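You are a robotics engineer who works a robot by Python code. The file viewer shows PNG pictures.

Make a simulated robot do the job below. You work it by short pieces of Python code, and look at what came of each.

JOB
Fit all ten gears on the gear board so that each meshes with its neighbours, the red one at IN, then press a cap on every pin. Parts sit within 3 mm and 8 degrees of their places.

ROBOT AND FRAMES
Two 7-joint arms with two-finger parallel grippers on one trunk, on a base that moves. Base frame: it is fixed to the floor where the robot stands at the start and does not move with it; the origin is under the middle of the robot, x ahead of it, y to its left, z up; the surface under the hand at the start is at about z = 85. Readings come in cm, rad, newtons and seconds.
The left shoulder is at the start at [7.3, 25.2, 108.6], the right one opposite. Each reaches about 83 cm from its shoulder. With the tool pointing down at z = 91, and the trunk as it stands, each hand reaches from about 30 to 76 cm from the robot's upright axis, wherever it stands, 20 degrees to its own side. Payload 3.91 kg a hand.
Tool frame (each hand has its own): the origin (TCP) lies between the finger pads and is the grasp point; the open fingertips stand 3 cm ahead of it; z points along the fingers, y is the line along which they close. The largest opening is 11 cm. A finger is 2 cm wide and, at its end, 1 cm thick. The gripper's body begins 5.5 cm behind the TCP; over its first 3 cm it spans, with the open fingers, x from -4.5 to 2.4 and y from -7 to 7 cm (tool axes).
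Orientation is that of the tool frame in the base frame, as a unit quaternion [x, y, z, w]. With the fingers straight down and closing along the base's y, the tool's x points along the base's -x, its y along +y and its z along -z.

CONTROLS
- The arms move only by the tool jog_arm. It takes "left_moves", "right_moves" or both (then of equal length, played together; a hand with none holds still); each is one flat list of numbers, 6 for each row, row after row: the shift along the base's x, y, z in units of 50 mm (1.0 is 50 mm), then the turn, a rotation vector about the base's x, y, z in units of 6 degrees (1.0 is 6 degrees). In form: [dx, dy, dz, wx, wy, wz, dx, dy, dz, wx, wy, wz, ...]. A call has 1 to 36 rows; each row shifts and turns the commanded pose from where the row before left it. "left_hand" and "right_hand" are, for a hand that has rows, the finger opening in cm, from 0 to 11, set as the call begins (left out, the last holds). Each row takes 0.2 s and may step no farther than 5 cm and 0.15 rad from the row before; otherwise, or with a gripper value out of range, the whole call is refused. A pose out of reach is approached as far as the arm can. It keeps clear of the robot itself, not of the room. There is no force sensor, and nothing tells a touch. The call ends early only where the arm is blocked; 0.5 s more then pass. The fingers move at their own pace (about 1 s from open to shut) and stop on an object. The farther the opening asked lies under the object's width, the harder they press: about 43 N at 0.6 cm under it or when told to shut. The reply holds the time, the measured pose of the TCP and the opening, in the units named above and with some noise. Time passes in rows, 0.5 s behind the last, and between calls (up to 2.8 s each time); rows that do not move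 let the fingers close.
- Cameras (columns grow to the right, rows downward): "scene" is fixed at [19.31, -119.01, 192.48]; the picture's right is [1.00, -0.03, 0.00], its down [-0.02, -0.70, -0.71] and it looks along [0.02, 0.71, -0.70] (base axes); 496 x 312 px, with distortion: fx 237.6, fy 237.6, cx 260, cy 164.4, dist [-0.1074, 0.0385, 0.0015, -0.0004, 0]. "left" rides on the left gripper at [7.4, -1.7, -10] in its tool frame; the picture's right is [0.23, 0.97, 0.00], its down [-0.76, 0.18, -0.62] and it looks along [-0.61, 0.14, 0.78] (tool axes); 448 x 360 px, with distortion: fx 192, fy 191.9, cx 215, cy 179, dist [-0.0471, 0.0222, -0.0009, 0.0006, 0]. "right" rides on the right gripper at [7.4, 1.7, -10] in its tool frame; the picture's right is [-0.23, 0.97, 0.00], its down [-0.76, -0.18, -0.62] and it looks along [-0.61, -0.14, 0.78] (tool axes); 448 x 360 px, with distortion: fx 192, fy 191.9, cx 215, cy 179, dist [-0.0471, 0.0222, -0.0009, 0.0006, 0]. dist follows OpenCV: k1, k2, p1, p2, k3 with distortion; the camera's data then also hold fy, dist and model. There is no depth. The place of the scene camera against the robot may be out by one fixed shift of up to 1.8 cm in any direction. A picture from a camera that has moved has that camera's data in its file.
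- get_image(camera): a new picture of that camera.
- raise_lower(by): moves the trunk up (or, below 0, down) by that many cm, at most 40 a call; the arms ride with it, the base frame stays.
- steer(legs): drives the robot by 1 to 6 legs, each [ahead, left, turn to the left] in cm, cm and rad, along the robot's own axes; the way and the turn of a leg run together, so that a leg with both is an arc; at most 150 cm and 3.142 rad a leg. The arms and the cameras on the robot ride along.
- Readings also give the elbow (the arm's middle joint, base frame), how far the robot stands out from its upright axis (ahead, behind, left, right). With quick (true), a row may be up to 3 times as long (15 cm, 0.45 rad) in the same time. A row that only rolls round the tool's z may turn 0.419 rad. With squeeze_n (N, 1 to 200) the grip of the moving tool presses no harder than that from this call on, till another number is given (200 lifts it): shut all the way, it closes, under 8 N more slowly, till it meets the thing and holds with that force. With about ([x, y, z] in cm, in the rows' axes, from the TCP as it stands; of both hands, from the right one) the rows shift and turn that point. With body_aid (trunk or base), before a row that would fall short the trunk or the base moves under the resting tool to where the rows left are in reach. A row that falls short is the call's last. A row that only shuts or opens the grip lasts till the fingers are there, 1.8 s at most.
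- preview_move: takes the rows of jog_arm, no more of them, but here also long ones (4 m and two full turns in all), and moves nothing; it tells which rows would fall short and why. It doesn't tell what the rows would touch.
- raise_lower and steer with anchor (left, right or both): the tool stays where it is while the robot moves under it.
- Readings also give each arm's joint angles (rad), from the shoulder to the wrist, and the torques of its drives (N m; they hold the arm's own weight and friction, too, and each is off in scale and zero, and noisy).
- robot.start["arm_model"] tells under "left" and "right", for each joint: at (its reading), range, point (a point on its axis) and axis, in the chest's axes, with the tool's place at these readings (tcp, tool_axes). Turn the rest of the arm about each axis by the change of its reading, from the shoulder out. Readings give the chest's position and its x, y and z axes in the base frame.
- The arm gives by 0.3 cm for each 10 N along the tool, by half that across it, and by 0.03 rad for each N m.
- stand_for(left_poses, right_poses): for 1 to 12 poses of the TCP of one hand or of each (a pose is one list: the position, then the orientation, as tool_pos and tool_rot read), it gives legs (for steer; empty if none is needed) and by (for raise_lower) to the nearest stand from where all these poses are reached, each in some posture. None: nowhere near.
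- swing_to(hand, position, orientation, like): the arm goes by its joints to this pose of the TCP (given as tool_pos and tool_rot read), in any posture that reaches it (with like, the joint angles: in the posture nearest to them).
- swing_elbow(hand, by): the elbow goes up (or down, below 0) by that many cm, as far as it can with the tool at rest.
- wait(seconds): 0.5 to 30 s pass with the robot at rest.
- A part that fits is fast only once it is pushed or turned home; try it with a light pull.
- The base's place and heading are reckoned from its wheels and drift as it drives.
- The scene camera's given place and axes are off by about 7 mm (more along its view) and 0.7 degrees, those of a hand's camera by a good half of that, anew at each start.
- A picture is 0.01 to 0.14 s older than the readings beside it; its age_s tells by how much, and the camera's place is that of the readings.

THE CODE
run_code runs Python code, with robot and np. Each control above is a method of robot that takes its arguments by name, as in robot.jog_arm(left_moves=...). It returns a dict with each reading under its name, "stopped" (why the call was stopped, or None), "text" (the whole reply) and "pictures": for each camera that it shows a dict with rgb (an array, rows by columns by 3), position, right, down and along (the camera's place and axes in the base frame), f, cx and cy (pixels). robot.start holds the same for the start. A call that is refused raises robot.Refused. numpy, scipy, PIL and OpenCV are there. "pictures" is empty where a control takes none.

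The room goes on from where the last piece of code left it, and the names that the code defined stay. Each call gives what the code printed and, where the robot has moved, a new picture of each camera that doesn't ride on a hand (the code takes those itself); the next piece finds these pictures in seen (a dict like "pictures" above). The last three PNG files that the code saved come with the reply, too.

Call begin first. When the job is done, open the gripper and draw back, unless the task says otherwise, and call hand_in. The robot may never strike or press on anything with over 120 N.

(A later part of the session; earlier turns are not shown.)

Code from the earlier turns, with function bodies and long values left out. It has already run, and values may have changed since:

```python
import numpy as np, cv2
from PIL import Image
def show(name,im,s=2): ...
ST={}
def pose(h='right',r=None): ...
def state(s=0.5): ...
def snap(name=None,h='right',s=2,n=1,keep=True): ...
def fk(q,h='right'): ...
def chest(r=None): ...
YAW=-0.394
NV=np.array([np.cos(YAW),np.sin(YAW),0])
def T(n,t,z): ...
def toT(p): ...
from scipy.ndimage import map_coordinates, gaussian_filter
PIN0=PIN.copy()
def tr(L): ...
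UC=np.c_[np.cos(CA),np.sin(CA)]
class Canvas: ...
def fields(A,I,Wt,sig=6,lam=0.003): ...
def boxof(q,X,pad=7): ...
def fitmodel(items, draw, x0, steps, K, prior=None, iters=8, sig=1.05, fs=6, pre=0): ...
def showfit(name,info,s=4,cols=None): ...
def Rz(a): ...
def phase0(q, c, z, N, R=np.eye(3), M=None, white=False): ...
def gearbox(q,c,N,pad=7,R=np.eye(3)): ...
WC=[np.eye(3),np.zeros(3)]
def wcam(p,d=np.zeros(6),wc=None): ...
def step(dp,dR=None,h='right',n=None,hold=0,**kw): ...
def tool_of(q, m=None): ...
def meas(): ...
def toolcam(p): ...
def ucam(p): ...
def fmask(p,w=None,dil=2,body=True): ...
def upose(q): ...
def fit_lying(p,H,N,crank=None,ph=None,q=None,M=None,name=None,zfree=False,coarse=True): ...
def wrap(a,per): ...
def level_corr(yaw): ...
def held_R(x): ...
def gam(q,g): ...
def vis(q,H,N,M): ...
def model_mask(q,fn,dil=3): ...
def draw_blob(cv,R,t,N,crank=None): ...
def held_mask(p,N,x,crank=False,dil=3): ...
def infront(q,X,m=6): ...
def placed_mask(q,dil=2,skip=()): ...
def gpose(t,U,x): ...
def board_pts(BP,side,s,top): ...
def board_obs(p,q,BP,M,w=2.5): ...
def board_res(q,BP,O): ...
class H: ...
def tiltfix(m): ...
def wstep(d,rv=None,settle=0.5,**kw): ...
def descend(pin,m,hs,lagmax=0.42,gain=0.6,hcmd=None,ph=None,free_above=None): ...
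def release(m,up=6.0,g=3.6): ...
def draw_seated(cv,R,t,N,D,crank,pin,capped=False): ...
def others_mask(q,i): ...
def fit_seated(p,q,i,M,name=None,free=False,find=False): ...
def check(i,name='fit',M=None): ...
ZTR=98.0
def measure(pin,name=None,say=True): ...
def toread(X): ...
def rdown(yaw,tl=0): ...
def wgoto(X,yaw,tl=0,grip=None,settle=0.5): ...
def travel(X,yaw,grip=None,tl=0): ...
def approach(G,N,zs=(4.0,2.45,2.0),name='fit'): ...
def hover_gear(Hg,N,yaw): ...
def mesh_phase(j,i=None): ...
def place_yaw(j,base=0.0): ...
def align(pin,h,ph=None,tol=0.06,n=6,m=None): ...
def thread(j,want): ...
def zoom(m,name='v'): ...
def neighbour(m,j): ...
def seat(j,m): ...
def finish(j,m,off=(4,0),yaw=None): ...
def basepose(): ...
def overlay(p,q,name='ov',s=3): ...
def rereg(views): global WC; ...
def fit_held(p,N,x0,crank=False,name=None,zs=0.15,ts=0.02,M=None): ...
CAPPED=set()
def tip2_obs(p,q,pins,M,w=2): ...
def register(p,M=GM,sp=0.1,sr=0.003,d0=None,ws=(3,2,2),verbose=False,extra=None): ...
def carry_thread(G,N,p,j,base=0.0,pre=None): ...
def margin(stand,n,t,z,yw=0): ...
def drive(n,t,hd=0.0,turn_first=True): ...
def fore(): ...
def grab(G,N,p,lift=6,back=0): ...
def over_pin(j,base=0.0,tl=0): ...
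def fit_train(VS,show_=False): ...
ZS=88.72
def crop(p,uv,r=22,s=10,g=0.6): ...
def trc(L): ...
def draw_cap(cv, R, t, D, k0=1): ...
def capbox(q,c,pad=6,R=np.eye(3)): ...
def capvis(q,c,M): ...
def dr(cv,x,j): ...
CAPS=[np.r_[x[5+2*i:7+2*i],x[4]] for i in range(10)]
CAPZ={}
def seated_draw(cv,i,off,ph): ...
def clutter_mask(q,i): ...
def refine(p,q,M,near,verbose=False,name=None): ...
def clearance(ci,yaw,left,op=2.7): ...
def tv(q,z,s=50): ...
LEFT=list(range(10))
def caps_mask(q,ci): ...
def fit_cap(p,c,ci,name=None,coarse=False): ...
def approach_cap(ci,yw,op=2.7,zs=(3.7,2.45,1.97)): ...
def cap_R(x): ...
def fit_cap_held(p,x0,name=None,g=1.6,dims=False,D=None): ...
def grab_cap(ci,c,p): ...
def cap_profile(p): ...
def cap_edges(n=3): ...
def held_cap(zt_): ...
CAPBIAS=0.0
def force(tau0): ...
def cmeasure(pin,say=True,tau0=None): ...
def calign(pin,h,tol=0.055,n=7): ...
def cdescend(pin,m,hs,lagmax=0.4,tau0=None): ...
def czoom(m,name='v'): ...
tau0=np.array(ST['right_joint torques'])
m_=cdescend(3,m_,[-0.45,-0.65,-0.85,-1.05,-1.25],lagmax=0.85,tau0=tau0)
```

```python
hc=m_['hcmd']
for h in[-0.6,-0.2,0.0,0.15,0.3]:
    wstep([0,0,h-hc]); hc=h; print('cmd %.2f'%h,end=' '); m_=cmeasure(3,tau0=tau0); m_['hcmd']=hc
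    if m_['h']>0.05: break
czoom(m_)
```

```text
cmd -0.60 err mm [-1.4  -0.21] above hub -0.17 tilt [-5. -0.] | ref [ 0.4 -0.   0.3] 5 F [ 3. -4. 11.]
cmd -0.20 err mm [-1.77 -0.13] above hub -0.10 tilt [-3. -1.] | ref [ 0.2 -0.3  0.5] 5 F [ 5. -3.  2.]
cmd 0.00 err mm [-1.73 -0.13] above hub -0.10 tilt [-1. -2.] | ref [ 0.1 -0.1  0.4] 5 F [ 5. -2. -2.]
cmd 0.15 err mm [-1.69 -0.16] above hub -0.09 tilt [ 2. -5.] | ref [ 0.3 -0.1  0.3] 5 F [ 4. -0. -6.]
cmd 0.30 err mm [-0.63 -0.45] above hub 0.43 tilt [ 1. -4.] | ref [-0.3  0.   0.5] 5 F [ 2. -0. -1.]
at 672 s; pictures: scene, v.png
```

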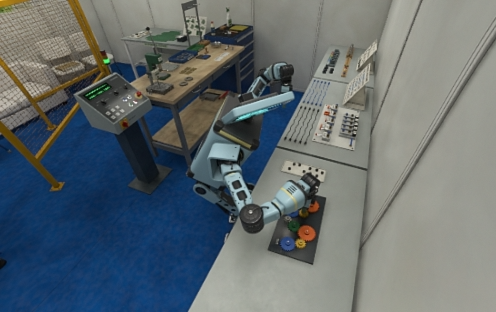

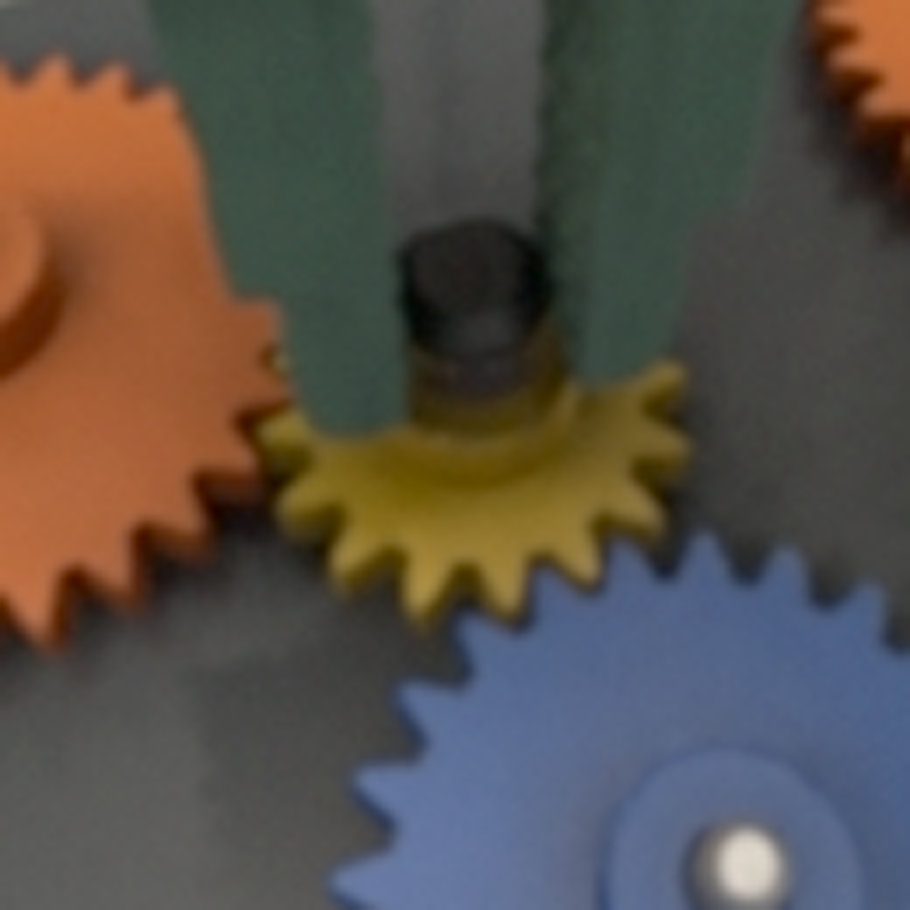

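```python
ZCAP=86.86; H.x=np.array([0.14,-0.03,-1.85]); m_['hcmd']+=0.17; m_['h']+=0.17
for i in range(10): CAPS[i][2]=ZCAP
def press_home(pin,m,tau0):
    m=cdescend(pin,m,[0.15,-0.1,-0.35,-0.6,-0.85],lagmax=0.95,tau0=tau0)
    hstop=m['h']; hc=m['hcmd']
    if hstop>0.25: raise RuntimeError('cap stands high')
    for h in[-0.3,hstop+0.02,hstop+0.24]:
        wstep([0,0,h-hc]); hc=h; print('back %.2f'%h,end=' '); m=cmeasure(pin,tau0=tau0); m['hcmd']=hc
    m['hstop']=hstop; m['fast']=m['h']<hstop+0.13; print('stop %.2f, under light pull %.2f'%(hstop,m['h']),'FAST' if m['fast'] else 'LOOSE')
    return m
def cap_release(pin,m):
    # lean on it once more, and open the fingers from there
    wstep([0,0,m['hstop']-0.45-m['hcmd']]); wstep([0,0,0.33],settle=0)
    step([0,0,0],hold=4,grip=3.0); step([0,0,2.0],n=2); step([0,0,ZTR-pose()[0][2]],n=2)
    CAPPED.add(pin); CAPZ[pin]=ZS+1.47; H.N=0; state(0.5)
m_=press_home(3,m_,tau0)
if m_['fast']:
    cap_release(3,m_); p=snap('v',keep=False)
```

```text
cmd 0.15 err mm [ 0.14 -0.11] above hub 0.34 tilt [-2. -4.] | ref [ 0.4 -0.   0.3] 5 F [4. 1. 2.]
cmd -0.10 err mm [ 0.11 -0.23] above hub 0.03 tilt [-3. -3.] | ref [0.4 0.1 0.2] 5 F [ 4. -1.  2.]
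cmd -0.35 err mm [ 0.06 -0.32] above hub 0.00 tilt [-3. -4.] | ref [ 0.3 -0.3  0.4] 5 F [ 3. -1.  5.]
cmd -0.60 err mm [-0.01 -0.25] above hub 0.01 tilt [-4. -2.] | ref [ 0.3 -0.2  0.4] 5 F [ 3. -3. 12.]
cmd -0.85 err mm [-0.1  -0.25] above hub 0.01 tilt [-5. -2.] | ref [ 0.4 -0.1  0.4] 5 F [ 3. -3. 16.]
back -0.30 err mm [-0.21 -0.17] above hub 0.02 tilt [-6. -2.] | ref [ 0.4 -0.1  0.3] 5 F [ 6. -1.  6.]
back 0.03 err mm [-0.54  0.06] above hub 0.08 tilt [-3. -4.] | ref [ 0.4 -0.1  0.4] 5 F [ 7.  3. -1.]
back 0.25 err mm [-0.52  0.07] above hub 0.07 tilt [-0. -2.] | ref [ 0.2 -0.2  0.4] 5 F [ 6.  1. -5.]
stop 0.01, under light pull 0.07 FAST
at 685 s; pictures: scene, v.png
```

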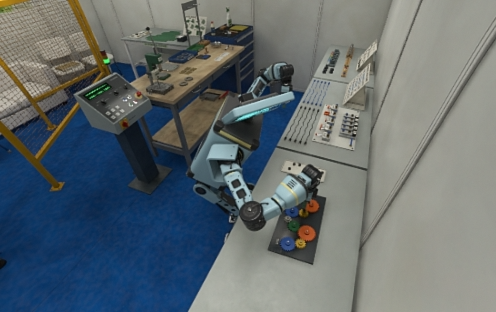

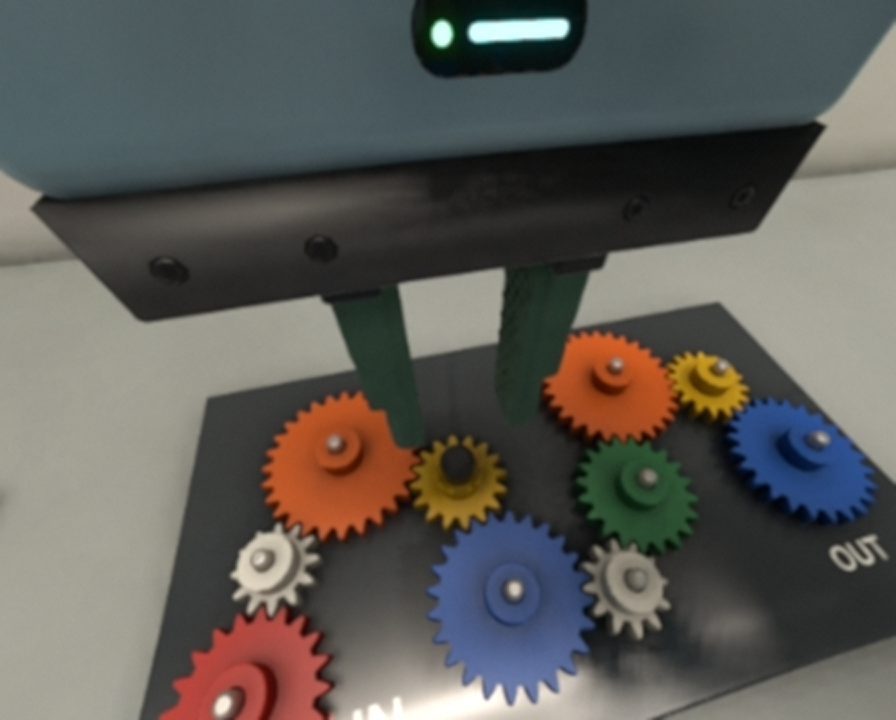

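```python
CD=dict(r=0.89,h=1.42,rt=0.6,ch=0.45)
def fetch_cap(ci,yw):
    c,p=approach_cap(ci,yw,zs=(3.55,2.3,1.86))
    t,U=upose(wcam(p)); r=U.T@(c-t)
    if abs(r[1])>0.3 or abs(r[0])>0.35 or not -2.1<r[2]<-1.6: raise RuntimeError('off')
    x0=grab_cap(ci,c,p)
    wgoto(T(52,-7,98),YAW); p=held_cap(x0[2]); print('lying x %.2f'%x0[0])
    show('hc',(255*(p['rgb'][100:180,180:260][::-1,::-1]/255.)**0.6).astype(np.uint8),5)
    if abs(H.x[0]-x0[0])>0.25: raise RuntimeError('cap moved in the hand')
CAPBIAS=-0.015
def put_cap(pin,yw=0.0):
    travel(np.r_[PIN0[pin],ZS+2.2+1.4-H.x[2]]-H.x[0]*Rz(YAW+yw)[:,0],YAW+yw)
    m=calign(pin,1.45)
    m=cdescend(pin,m,[1.2,1.0]); tau0=np.array(ST['right_joint torques'])
    m=cdescend(pin,m,[0.8,0.6,0.4],lagmax=0.45,tau0=tau0)
    m=cdescend(pin,m,[0.2],lagmax=0.45,tau0=tau0)
    if m['h']>0.62: czoom(m); raise RuntimeError('cap did not find the pin')
    m=press_home(pin,m,tau0); czoom(m,'z')
    if not m['fast']: raise RuntimeError('loose')
    cap_release(pin,m); p=snap('v',keep=False)
    return m
fetch_cap(4,0.0); m_=put_cap(2)
```

```text
clearance 1.42
goto err [-0.1  -0.42 -0.09] [-0.01 -0.    0.  ]
goto err [0.09 0.3  0.29] [ 0. -0.  0.]
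rel [-0.07  0.43 -5.92] z 92.76 cost [4.2] move [-0.06  0.41 -2.35]
rel [ 0.02 -0.15 -3.77] z 90.55 cost [4.6] move [ 0.02 -0.17 -1.39]
rel [-0.09  0.   -2.18] z 88.99 cost [4.3] move [-0.09 -0.   -0.27]
rel [ 0.08  0.03 -2.01] z 88.87 88.8 cost [4.8] tilt [0.0025, -0.0043]
grip 1.66
grip 1.66
held cap x 0.120 / 0.121 z -1.98
lying x 0.08
goto err [-0.24 -0.01  0.2 ] [0. 0. 0.]
err mm [-0.09  0.05] above hub 2.06 tilt [  2. -11.] | ref [0.1 0.1 0.5] 4 
err mm [0.22 0.32] above hub 1.49 tilt [ 1. -3.] | ref [0.3 0.  0.7] 4 
cmd 1.20 err mm [0.26 0.31] above hub 1.29 tilt [-1. -2.] | ref [0.2 0.1 0.6] 4 
cmd 1.00 err mm [-0.73 -0.05] above hub 1.18 tilt [ 1. -2.] | ref [0.3 0.1 0.6] 4 
cmd 0.80 err mm [-1.07  0.77] above hub 0.99 tilt [ 2. -3.] | ref [ 0.3 -0.   0.7] 4 F [-1.  1.  0.]
cmd 0.60 err mm [0.24 0.24] above hub 0.78 tilt [ 1. -3.] | ref [0.2 0.1 0.7] 4 F [-1.  1. -1.]
cmd 0.40 err mm [-0.28  0.17] above hub 0.52 tilt [ 1. -2.] | ref [-0.  -0.   0.8] 4 F [ 0.  1. -1.]
cmd 0.20 err mm [-0.29  0.23] above hub 0.31 tilt [ 2. -3.] | ref [ 0.1 -0.   0.9] 4 F [-0.  1. -1.]
cmd 0.15 err mm [-0.35  0.24] above hub 0.32 tilt [ 2. -2.] | ref [0.2 0.  0.8] 4 F [ 0.  0. -0.]
cmd -0.10 err mm [-0.12 -0.31] above hub 0.04 tilt [ 2. -1.] | ref [0.3 0.  0.9] 4 F [-1. -1.  1.]
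cmd -0.35 err mm [-0.14 -0.31] above hub 0.03 tilt [ 0. -2.] | ref [0.2 0.  0.9] 4 F [ 0. -0.  3.]
cmd -0.60 err mm [-0.19 -0.25] above hub 0.04 tilt [-4. -1.] | ref [0.5 0.5 0.2] 4 F [ 0. -1.  9.]
cmd -0.85 err mm [-0.23 -0.27] above hub 0.03 tilt [-6. -2.] | ref [0.5 0.5 0.2] 4 F [ 1. -1. 12.]
back -0.30 err mm [-0.29 -0.05] above hub 0.07 tilt [-6. -2.] | ref [0.5 0.5 0.2] 4 F [ 2. -0.  4.]
back 0.05 err mm [-0.31  0.08] above hub 0.10 tilt [-1. -2.] | ref [ 0.2 -0.1  0.9] 4 F [ 2. -1. -1.]
back 0.27 err mm [-0.28  0.12] above hub 0.10 tilt [ 1. -3.] | ref [ 0.2 -0.1  0.9] 4 F [ 3.  2. -6.]
stop 0.03, under light pull 0.10 FAST
at 722 s; pictures: scene, hc.png, z.png, v.png
```

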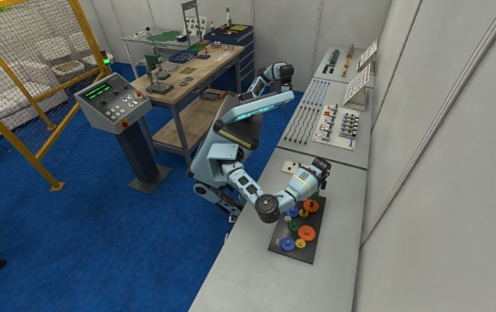

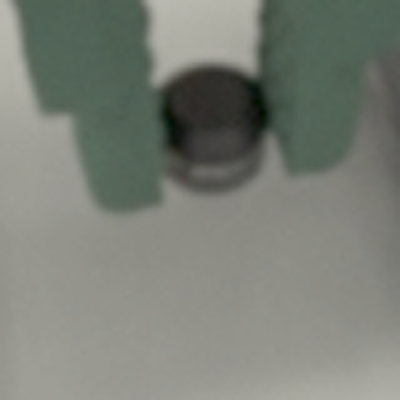

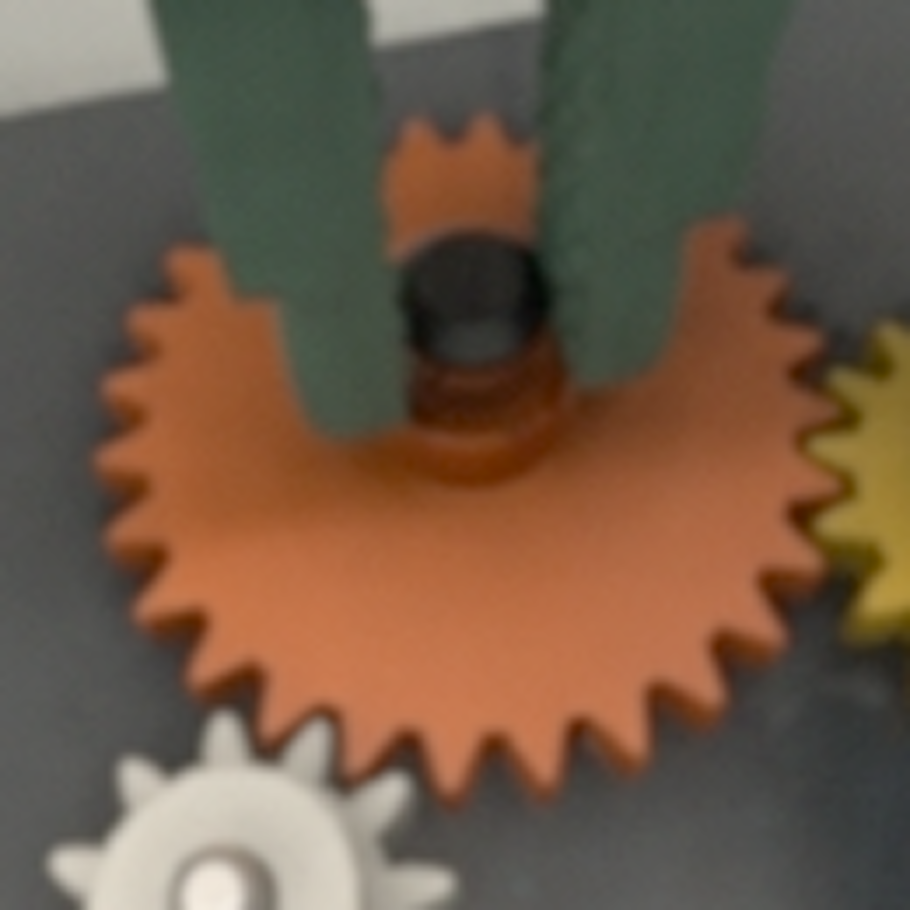

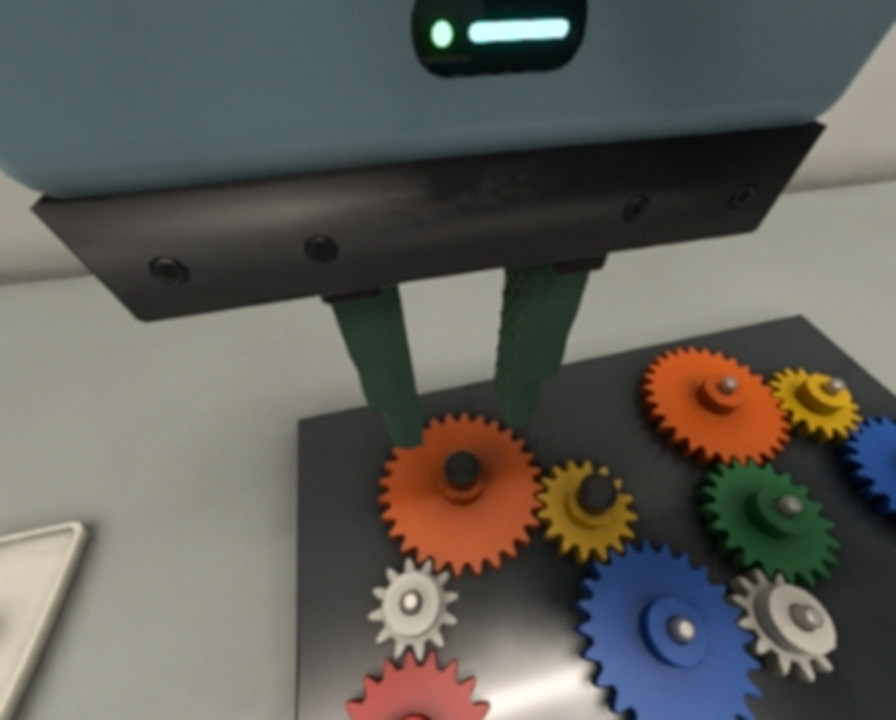

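```python
fetch_cap(0,0.0); m_=put_cap(9)
```

```text
clearance 0.65
goto err [ 0.02  0.01 -0.3 ] [ 0.  0. -0.]
rel [-0.05  0.04 -6.04] z 92.90 cost [4.1] move [-0.03  0.05 -2.49]
rel [ 0.05 -0.02 -3.49] z 90.36 cost [3.7] move [ 0.06 -0.01 -1.2 ]
rel [ 0.03  0.12 -2.3 ] z 89.15 cost [4.5] move [ 0.04  0.13 -0.43]
rel [-0.18 -0.05 -1.69] z 88.55 88.65 cost [4.8] tilt [0.0044, 0.0043]
grip 1.68
grip 1.68
held cap x -0.111 / -0.114 z -1.74
lying x -0.18
goto err [ 0.31 -0.2  -0.11] [0. 0. 0.]
err mm [3.32 1.  ] above hub 2.17 tilt [-1.  3.] | ref [-0.1 -0.1  0.3] 3 
err mm [-0.53 -0.53] above hub 1.52 tilt [6. 6.] | ref [-0.1 -0.   0.3] 3 
err mm [-0.84  0.35] above hub 1.51 tilt [ 0. -5.] | ref [-0.3 -0.1  0.3] 3 
err mm [-0.83  0.41] above hub 1.63 tilt [ 0. -5.] | ref [-0.1 -0.1  0.1] 3 
err mm [-0.9   0.42] above hub 1.43 tilt [ 1. -5.] | ref [ 0.1 -0.   0.1] 3 
err mm [-0.93  0.48] above hub 1.43 tilt [ 1. -6.] | ref [-0.2 -0.   0.3] 3 
err mm [0.67 0.45] above hub 1.42 tilt [-2.  2.] | ref [-0.1 -0.1  0.3] 3 
err mm [ 0.79 -0.12] above hub 1.38 tilt [-2.  3.] | ref [-0.1 -0.1  0.2] 3 
cmd 1.20 err mm [0.32 0.86] above hub 1.16 tilt [-2.  2.] | ref [-0.  -0.1  0.3] 3 
cmd 1.00 err mm [-1.11 -0.86] above hub 0.96 tilt [-2.  2.] | ref [-0.3 -0.1  0.3] 3 
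cmd 0.80 err mm [ 0.35 -0.3 ] above hub 0.82 tilt [-1.  3.] | ref [-0.1 -0.1  0.3] 3 F [-2. -1.  1.]
cmd 0.60 err mm [-0.18 -0.47] above hub 0.63 tilt [-2.  4.] | ref [0.1 0.1 0.1] 3 F [-0. -0.  0.]
cmd 0.40 err mm [-0.24 -0.49] above hub 0.40 tilt [-2.  2.] | ref [-0.1 -0.   0.3] 3 F [-1.  0.  1.]
cmd 0.20 err mm [-0.1  -0.43] above hub 0.21 tilt [-2.  3.] | ref [-0.  -0.   0.2] 3 F [0. 0. 1.]
cmd 0.15 err mm [-0.14  0.11] above hub 0.21 tilt [-1.  1.] | ref [-0.1 -0.1  0.2] 3 F [-1.  2.  0.]
cmd -0.10 err mm [-0.27  0.09] above hub 0.14 tilt [-6.  3.] | ref [ 0.6 -0.1 -0.2] 3 F [-1.  2.  6.]
cmd -0.35 err mm [-0.23  0.09] above hub 0.14 tilt [-4.  1.] | ref [0.1 0.1 0.3] 3 F [-1.  1. 10.]
cmd -0.60 err mm [-0.28  0.03] above hub 0.14 tilt [-5.  5.] | ref [0.1 0.1 0.3] 3 F [-4. -2. 17.]
cmd -0.85 err mm [-0.17  0.06] above hub 0.12 tilt [-9.  3.] | ref [-0.1 -0.   0.2] 3 F [-1. -2. 23.]
LAG 0.97
back -0.30 err mm [-0.17  0.06] above hub 0.13 tilt [-7.  1.] | ref [-0.1 -0.   0.2] 3 F [-1. -0. 11.]
back 0.14 err mm [ 0.24 -0.31] above hub 0.21 tilt [-5. -0.] | ref [-0.  -0.   0.2] 3 F [-0.  3.  3.]
back 0.36 err mm [ 0.15 -0.26] above hub 0.19 tilt [-2. -1.] | ref [-0.1 -0.   0.3] 3 F [-0.  3. -2.]
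stop 0.12, under light pull 0.19 FAST
at 768 s; pictures: scene, hc.png, z.png, v.png
```

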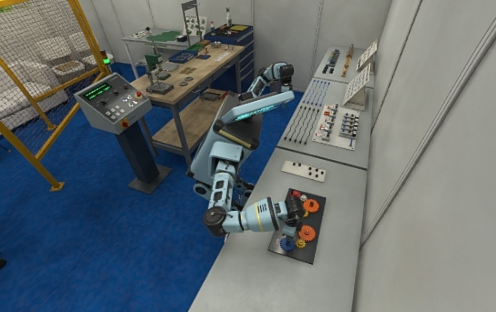

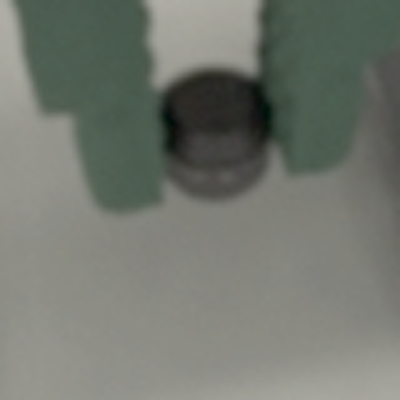

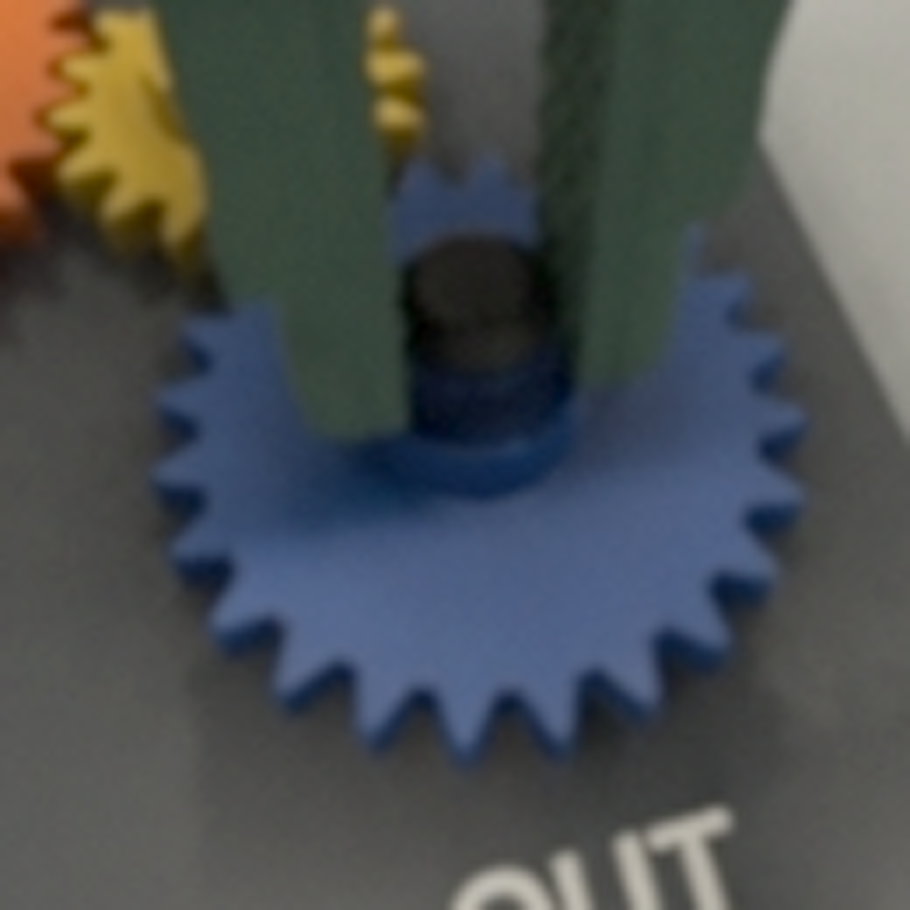

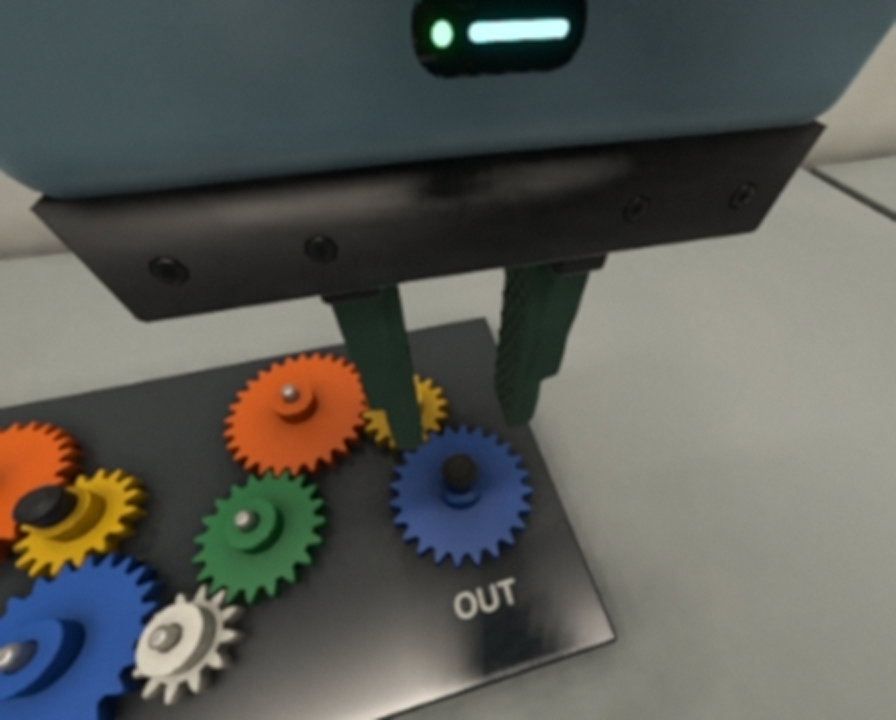

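```python
def calign(pin,h,tol=0.06,n=7):
    for k in range(n):
        m=cmeasure(pin); dz=h-m['h']; tf=tiltfix(m)
        if np.linalg.norm(m['e'])<tol and abs(dz)<0.2 and np.linalg.norm(tf)<0.012: break
        g=1.0 if np.linalg.norm(m['e'])>0.25 else 0.6
        wstep(np.r_[g*m['e'],dz if abs(dz)>0.15 else 0],(0.7*tf if np.linalg.norm(tf)>0.009 else 0*tf))
    else: m=cmeasure(pin)
    m['hcmd']=m['h']; return m
def pull_test(pin,m,tau0,hstop):
    hc=m['hcmd']
    for k,h in enumerate([hstop-0.3,hstop+0.02,hstop+0.2,hstop+0.3,hstop+0.4,hstop+0.5]):
        wstep([0,0,h-hc]); hc=h
        if k==0: continue
        print('back %.2f'%h,end=' '); m=cmeasure(pin,tau0=tau0); m['hcmd']=hc; F=force(tau0)[2]
        if F<-3.8 or m['h']>hstop+0.16: break
    m['hstop']=hstop; m['fast']=m['h']<hstop+0.16; print('stop %.2f, under %.0f N pull %.2f'%(hstop,-F,m['h']),'FAST' if m['fast'] else 'LOOSE')
    return m
def press_home(pin,m,tau0):
    m=cdescend(pin,m,[-0.1,-0.35,-0.6,-0.85],lagmax=0.9,tau0=tau0)
    if m['h']>0.27: raise RuntimeError('cap stands high')
    return pull_test(pin,m,tau0,m['h'])
def cap_release(pin,m):
    wstep([0,0,m['hstop']-0.6-m['hcmd']]); wstep([0,0,0.5],settle=0)
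    step([0,0,0],hold=4,grip=3.0); step([0,0,2.0],n=2); step([0,0,ZTR-pose()[0][2]],n=2)
    CAPPED.add(pin); CAPZ[pin]=ZS+1.47; H.N=0; state(0.5)
fetch_cap(6,0.0); m_=put_cap(8)
fetch_cap(8,0.0); m_=put_cap(7)
```

```text
clearance 0.96
goto err [-0.46 -0.38 -0.12] [ 0. -0.  0.]
goto err [0.04 0.5  0.19] [ 0. -0.  0.]
rel [-0.16  0.45 -5.88] z 92.78 cost [4.9] move [-0.17  0.45 -2.37]
rel [ 0.01  0.01 -3.71] z 90.54 cost [4.1] move [ 0.01  0.   -1.38]
rel [ 0.09 -0.03 -2.38] z 89.26 cost [4.7] move [ 0.08 -0.03 -0.54]
rel [ 0.02 -0.09 -1.89] z 88.75 88.73 cost [3.5] tilt [-0.0008, -0.0009]
grip 1.69
grip 1.69
goto err [0.13 0.13 0.4 ] [0. 0. 0.]
held cap x 0.074 / 0.073 z -1.88
lying x 0.02
goto err [-0.01  0.31  0.13] [-0. -0.  0.]
err mm [-1.43  3.53] above hub 2.14 tilt [ 1. -0.] | ref [ 0.   0.1 -0.2] 4 
err mm [-0.51 -0.88] above hub 1.49 tilt [ 1. -1.] | ref [-0.   0.2  0.1] 4 
err mm [-0.58 -0.91] above hub 1.49 tilt [ 2. -2.] | ref [-0.   0.2 -0. ] 4 
err mm [ 0.77 -1.45] above hub 1.48 tilt [ 2. -1.] | ref [-0.   0.2  0.1] 4 
err mm [ 0.41 -0.5 ] above hub 1.48 tilt [ 2. -1.] | ref [0.  0.2 0. ] 4 
err mm [-0.9 -0. ] above hub 1.48 tilt [ 2. -0.] | ref [0.1 0.2 0. ] 4 
err mm [0.13 0.46] above hub 1.37 tilt [ 1. -1.] | ref [ 0.   0.1 -0. ] 4 
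cmd 1.20 err mm [0.06 0.3 ] above hub 1.22 tilt [ 2. -1.] | ref [-0.   0.2  0.1] 4 
cmd 1.00 err mm [ 0.45 -0.61] above hub 1.02 tilt [ 2. -1.] | ref [-0.   0.2  0.1] 4 
cmd 0.80 err mm [-0.8  -0.68] above hub 0.88 tilt [ 2. -1.] | ref [ 0.4  0.1 -0.2] 4 F [ 1. -0. -1.]
cmd 0.60 err mm [-0.22  0.65] above hub 0.69 tilt [ 1. -0.] | ref [0.1 0.2 0. ] 4 F [-1. -0.  1.]
cmd 0.40 err mm [0.19 0.23] above hub 0.46 tilt [ 1. -2.] | ref [0.  0.2 0.1] 4 F [3. 1. 1.]
cmd 0.20 err mm [0.04 0.12] above hub 0.22 tilt [ 2. -1.] | ref [0.2 0.2 0. ] 4 F [-1. -0.  1.]
cmd -0.10 err mm [0.04 0.04] above hub 0.12 tilt [ 2. -1.] | ref [0.  0.2 0.1] 4 F [ 0. -0.  3.]
cmd -0.35 err mm [ 0.02 -0.13] above hub 0.10 tilt [ 6. -5.] | ref [-0.   0.2  0.1] 4 F [ 0. -1.  8.]
cmd -0.60 err mm [ 0.   -0.13] above hub 0.11 tilt [ 5. -2.] | ref [-0.   0.2  0.2] 4 F [-2. -2. 14.]
cmd -0.85 err mm [ 0.01 -0.16] above hub 0.11 tilt [-0. -3.] | ref [0.1 0.2 0.1] 4 F [-1. -2. 20.]
LAG 0.96
back 0.13 err mm [-0.2 -0.1] above hub 0.16 tilt [ 6. -2.] | ref [-0.1  0.2  0.2] 4 F [-1.  1.  3.]
back 0.31 err mm [-0.18 -0.07] above hub 0.16 tilt [10. -2.] | ref [-0.1  0.1  0.1] 4 F [-3. -0. -2.]
back 0.41 err mm [-0.18 -0.06] above hub 0.17 tilt [ 9. -0.] | ref [-0.   0.2  0.2] 4 F [ 0. -2. -5.]
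stop 0.11, under 5 N pull 0.17 FAST
clearance 0.53
goto err [-0.37  0.27  0.13] [-0.   -0.01 -0.01]
goto err [ 0.25 -0.22 -0.15] [0.   0.   0.01]
rel [ 0.08 -0.01 -6.25] z 93.15 cost [5.3] move [ 0.1  -0.01 -2.74]
rel [-0.03  0.02 -3.44] z 90.30 cost [5.1] move [-0.03  0.01 -1.14]
rel [-0.08 -0.11 -2.1 ] z 89.06 cost [4.4] move [-0.08 -0.11 -0.34]
rel [ 0.04  0.09 -1.82] z 88.68 88.76 cost [5.6] tilt [0.0033, -0.0007]
grip 1.67
grip 1.67
held cap x 0.099 / 0.105 z -1.86
lying x 0.04
goto err [ 0.07 -0.29 -0.16] [-0. -0. -0.]
goto err [-0.2   0.23 -0.04] [ 0.    0.   -0.01]
err mm [-1.71  1.6 ] above hub 2.14 tilt [-2.  1.] | ref [-0.3  0.5  0.7] 5 
err mm [ 0.07 -0.1 ] above hub 1.38 tilt [-0.  1.] | ref [-0.5  0.9  1. ] 5 
cmd 1.20 err mm [-0.28  0.89] above hub 1.17 tilt [-1.  0.] | ref [ 0.7 -0.5 -0.4] 5 
cmd 1.00 err mm [ 0.19 -0.05] above hub 0.97 tilt [-0.  2.] | ref [0.1 0.4 0.3] 5 
cmd 0.80 err mm [1.13 0.56] above hub 0.87 tilt [-1. -1.] | ref [ 0.6 -0.6 -0.4] 5 F [-1. -1.  0.]
cmd 0.60 err mm [0.19 0.08] above hub 0.68 tilt [-3. -2.] | ref [-0.  -0.2  0.1] 5 F [ 0.  1. -0.]
cmd 0.40 err mm [0.13 0.04] above hub 0.42 tilt [-2. -2.] | ref [ 0.2 -0.4 -0.1] 5 F [ 0. -1. -0.]
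cmd 0.20 err mm [ 0.22 -0.02] above hub 0.22 tilt [-1.  0.] | ref [-0.7  1.   1.1] 5 F [ 0. -0. -1.]
cmd -0.10 err mm [-0.29 -0.32] above hub 0.12 tilt [-3. -1.] | ref [ 0.5 -0.6 -0.3] 5 F [-0. -1.  4.]
cmd -0.35 err mm [-0.29 -0.41] above hub 0.10 tilt [-4. -1.] | ref [ 0.4 -0.5 -0.2] 5 F [-2. -1.  8.]
cmd -0.60 err mm [-0.31 -0.47] above hub 0.10 tilt [-1. -2.] | ref [ 0.7 -0.7 -0.4] 5 F [-3. -2. 12.]
cmd -0.85 err mm [-0.3  -0.51] above hub 0.11 tilt [-6.  0.] | ref [-0.3  0.8  0.7] 5 F [ 0. -2. 17.]
LAG 0.96
back 0.13 err mm [ 0.05 -0.22] above hub 0.18 tilt [-2. -1.] | ref [ 0.6 -0.6 -0.5] 5 F [-1. -1.  1.]
back 0.31 err mm [ 0.05 -0.23] above hub 0.18 tilt [-4. -3.] | ref [ 0.4 -0.4 -0.2] 5 F [ 3.  1. -5.]
stop 0.11, under 5 N pull 0.18 FAST
at 853 s; pictures: scene, hc.png, z.png, v.png
```

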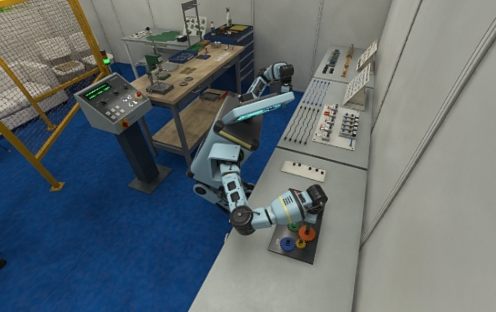

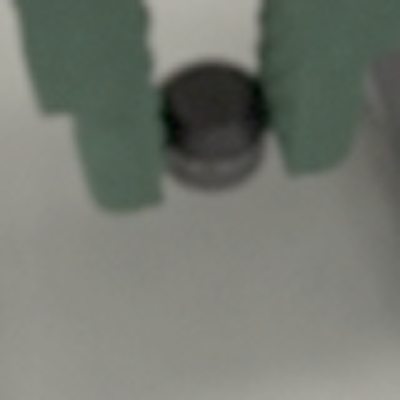

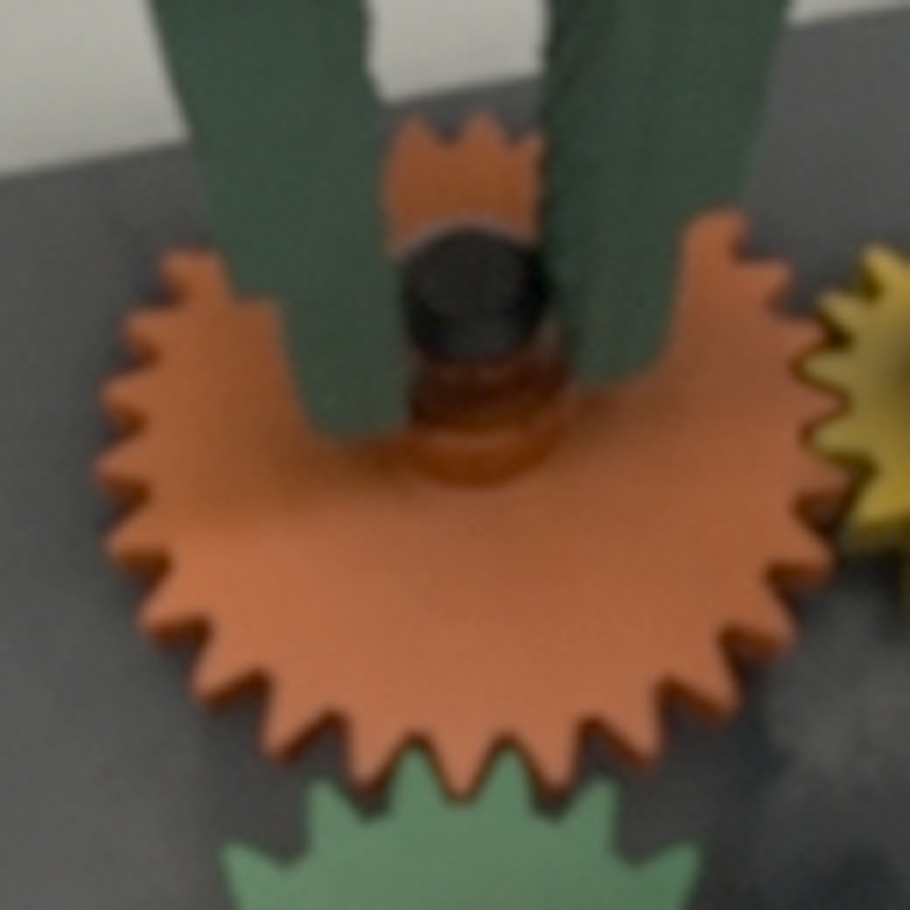

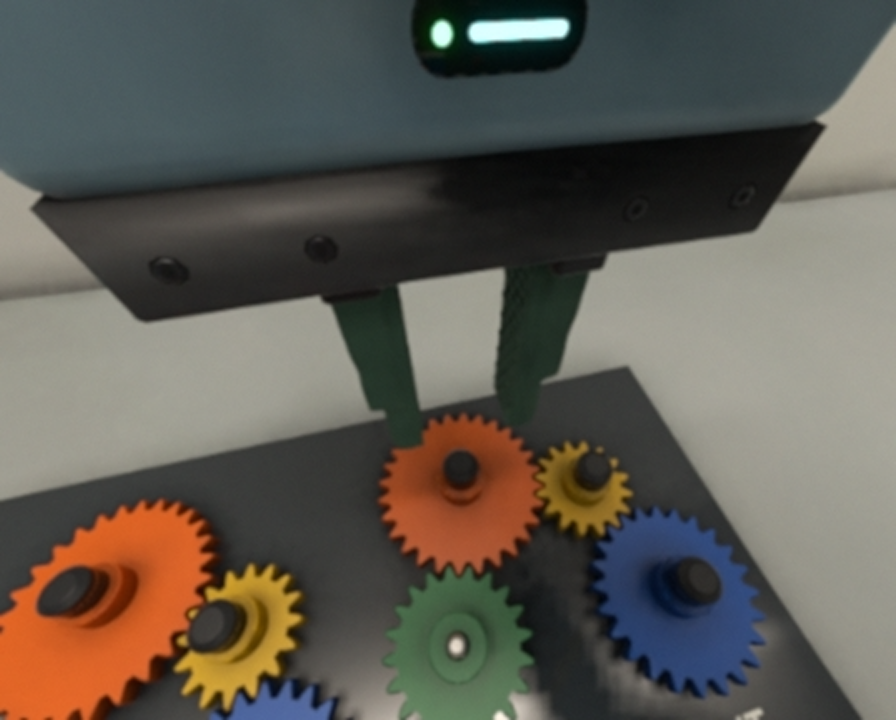

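```python
fetch_cap(9,0.0); m_=put_cap(6)
for ci in LEFT: print(ci,toT(CAPS[ci])[:2],[round(float(clearance(ci,a,LEFT)),2) for a in np.radians([-105,-90,-75,-60,0])])
```

```text
clearance 0.81
rel [-0.01 -0.14 -6.01] z 92.90 cost [5.1] move [-0.04 -0.14 -2.49]
rel [ 0.08  0.16 -3.51] z 90.37 cost [5.2] move [ 0.06  0.16 -1.21]
rel [-0.03  0.06 -2.28] z 89.21 cost [5.1] move [-0.05  0.06 -0.49]
rel [-0.05 -0.09 -1.79] z 88.65 88.7 cost [4.4] tilt [-0.0048, -0.0011]
grip 1.65
grip 1.65
held cap x 0.108 / 0.104 z -1.82
lying x -0.05
err mm [ 2.21 -1.76] above hub 2.15 tilt [6. 1.] | ref [0.4 0.  0.2] 5 
err mm [-0.22  0.23] above hub 1.41 tilt [6. 1.] | ref [0.6 0.2 0.1] 5 
cmd 1.20 err mm [-0.21  0.26] above hub 1.19 tilt [6. 1.] | ref [ 0.4 -0.   0.2] 5 
cmd 1.00 err mm [-0.26  0.18] above hub 0.96 tilt [6. 2.] | ref [0.4 0.5 0.3] 5 
cmd 0.80 err mm [-0.2  0.3] above hub 0.75 tilt [7. 1.] | ref [0.4 0.3 0.2] 5 F [-0.  0. -0.]
cmd 0.60 err mm [-0.27  0.12] above hub 0.52 tilt [7. 0.] | ref [0.3 0.2 0.2] 5 F [-0. -0.  0.]
cmd 0.40 err mm [ 0.01 -0.65] above hub 0.27 tilt [6. 2.] | ref [0.6 0.3 0.1] 5 F [ 1. -1. -0.]
cmd 0.20 err mm [-0.15 -0.68] above hub 0.11 tilt [5. 1.] | ref [0.3 0.3 0.3] 5 F [ 2.  0. -0.]
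cmd -0.10 err mm [-0.14 -0.67] above hub 0.10 tilt [5. 2.] | ref [0.5 0.5 0.2] 5 F [ 1. -0.  4.]
cmd -0.35 err mm [-0.23 -0.52] above hub 0.10 tilt [3. 3.] | ref [0.6 0.5 0.2] 5 F [-0. -2.  9.]
cmd -0.60 err mm [-0.27 -0.54] above hub 0.09 tilt [1. 4.] | ref [0.4 0.5 0.4] 5 F [-0. -1. 12.]
cmd -0.85 err mm [-0.21 -0.55] above hub 0.09 tilt [-4.  5.] | ref [0.4 0.6 0.3] 5 F [ 3. -3. 19.]
LAG 0.94
back 0.11 err mm [-0.24 -0.37] above hub 0.14 tilt [1. 3.] | ref [0.4 0.3 0.3] 5 F [ 4. -2.  2.]
back 0.29 err mm [-0.22 -0.3 ] above hub 0.15 tilt [3. 2.] | ref [0.4 0.4 0.3] 5 F [ 6. -1. -2.]
back 0.39 err mm [-0.22 -0.26] above hub 0.14 tilt [3. 2.] | ref [0.4 0.3 0.3] 5 F [ 5. -1. -2.]
back 0.49 err mm [-0.23 -0.35] above hub 0.15 tilt [5. 3.] | ref [0.4 0.3 0.3] 5 F [ 3. -2. -6.]
stop 0.09, under 6 N pull 0.15 FAST
1 [45.21  6.97] [0.12, 0.27, 0.31, 0.13, -0.12]
2 [48.76  7.57] [0.09, 0.27, 0.09, -0.39, -0.72]
5 [55.74  6.67] [0.83, 1.01, 0.95, 0.51, 0.18]
7 [60.03  6.99] [0.67, 1.01, 0.67, 0.2, -0.14]
at 892 s; pictures: scene, hc.png, z.png, v.png
```

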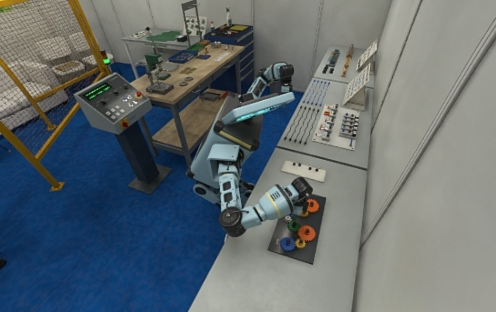

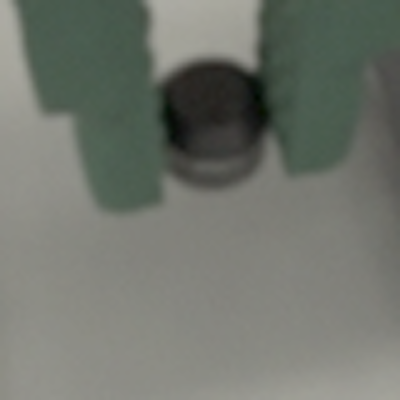

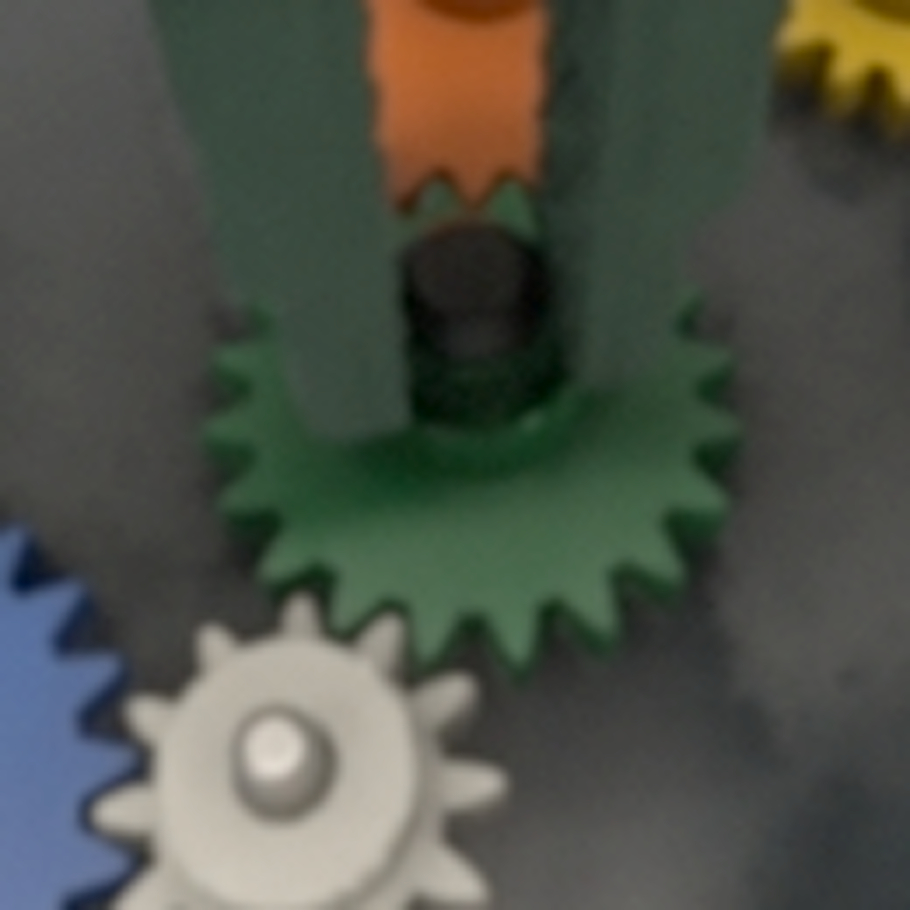

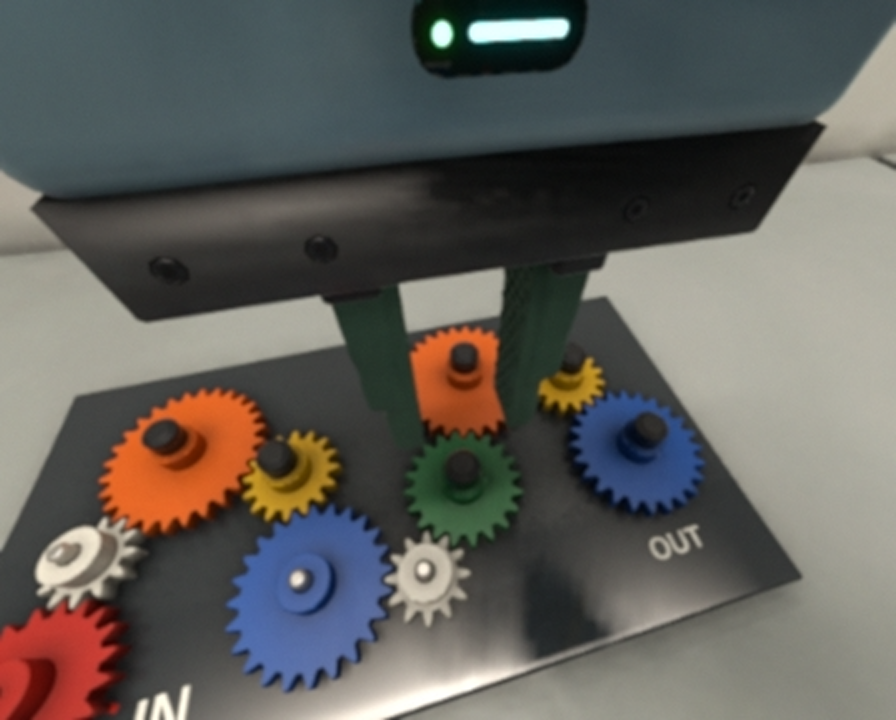

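```python
fetch_cap(5,-np.pi/2); Image.open('v.png').save('g.png'); m_=put_cap(5); Image.open('g.png').save('g.png')
```

```text
clearance 1.01
rel [-0.09  0.11 -6.18] z 93.02 cost [4.4] move [ 0.13  0.08 -2.61]
rel [ 0.2  -0.09 -3.47] z 90.34 cost [5.] move [-0.09 -0.21 -1.18]
rel [-0.14 -0.05 -2.31] z 89.14 cost [4.3] move [-0.05  0.14 -0.42]
rel [-0.05  0.11 -1.95] z 88.81 88.74 cost [4.5] tilt [-0.0002, 0.0017]
grip 1.69
grip 1.69
held cap x -0.060 / -0.037 z -1.92
lying x -0.05
goto err [-0.07  0.19  0.35] [ 0.   -0.    0.01]
err mm [-0.39  1.12] above hub 2.36 tilt [ 1. -0.] | ref [0.6 0.4 0.4] 3 
err mm [1.46 0.61] above hub 1.39 tilt [-0. -1.] | ref [0.7 0.2 0.2] 3 
err mm [ 0.83 -0.77] above hub 1.39 tilt [ 0. -1.] | ref [0.7 0.3 0.3] 3 
err mm [-0.38 -0.06] above hub 1.40 tilt [ 0. -2.] | ref [0.8 0.2 0.1] 3 
cmd 1.20 err mm [-0.  -1.1] above hub 1.19 tilt [-0. -2.] | ref [0.8 0.2 0.2] 4 
cmd 1.00 err mm [-0.26 -0.66] above hub 1.03 tilt [-1. -2.] | ref [0.8 0.2 0.3] 3 
cmd 0.80 err mm [-0.56  0.37] above hub 0.84 tilt [ 0. -2.] | ref [0.9 0.1 0.1] 3 F [ 2.  2. -0.]
cmd 0.60 err mm [-0.85 -0.77] above hub 0.66 tilt [ 2. -1.] | ref [0.8 0.1 0.3] 3 F [0. 2. 0.]
cmd 0.40 err mm [-0.18 -1.02] above hub 0.63 tilt [1. 1.] | ref [0.8 0.4 0.2] 3 F [-2. -3.  3.]
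cmd 0.20 err mm [-0.13 -0.75] above hub 0.42 tilt [1. 1.] | ref [0.7 0.5 0.1] 3 F [ 2.  2. -1.]
cmd -0.10 err mm [-0.37 -0.52] above hub 0.15 tilt [ 4. -1.] | ref [0.9 0.3 0. ] 3 F [-1. -0. -0.]
cmd -0.35 err mm [-0.51 -0.63] above hub 0.09 tilt [-1. -1.] | ref [0.8 0.3 0.2] 3 F [1. 1. 5.]
cmd -0.60 err mm [-0.45 -0.6 ] above hub 0.10 tilt [-3.  0.] | ref [0.7 0.3 0.2] 3 F [-1. -2. 14.]
cmd -0.85 err mm [-0.41 -0.6 ] above hub 0.11 tilt [-5.  3.] | ref [0.8 0.4 0.1] 3 F [ 0. -3. 17.]
LAG 0.96
back 0.13 err mm [-0.08 -0.27] above hub 0.17 tilt [0. 1.] | ref [0.8 0.3 0.2] 3 F [ 2. -0. -2.]
back 0.31 err mm [-0.51 -0.46] above hub 0.48 tilt [ 2. -1.] | ref [0.8 0.2 0.1] 3 F [-1.  1. -1.]
stop 0.11, under 1 N pull 0.48 LOOSE
Traceback (most recent call last):
  File "code91", line 2, in <module>
    fetch_cap(5,-np.pi/2); Image.open('v.png').save('g.png'); m_=put_cap(5); Image.open('g.png').save('g.png')
                                                                 ~~~~~~~^^^
  File "code87", line 20, in put_cap
    if not m['fast']: raise RuntimeError('loose')
                      ^^^^^^^^^^^^^^^^^^^^^^^^^^^
RuntimeError: loose
at 929 s; pictures: scene, hc.png, g.png, z.png
```

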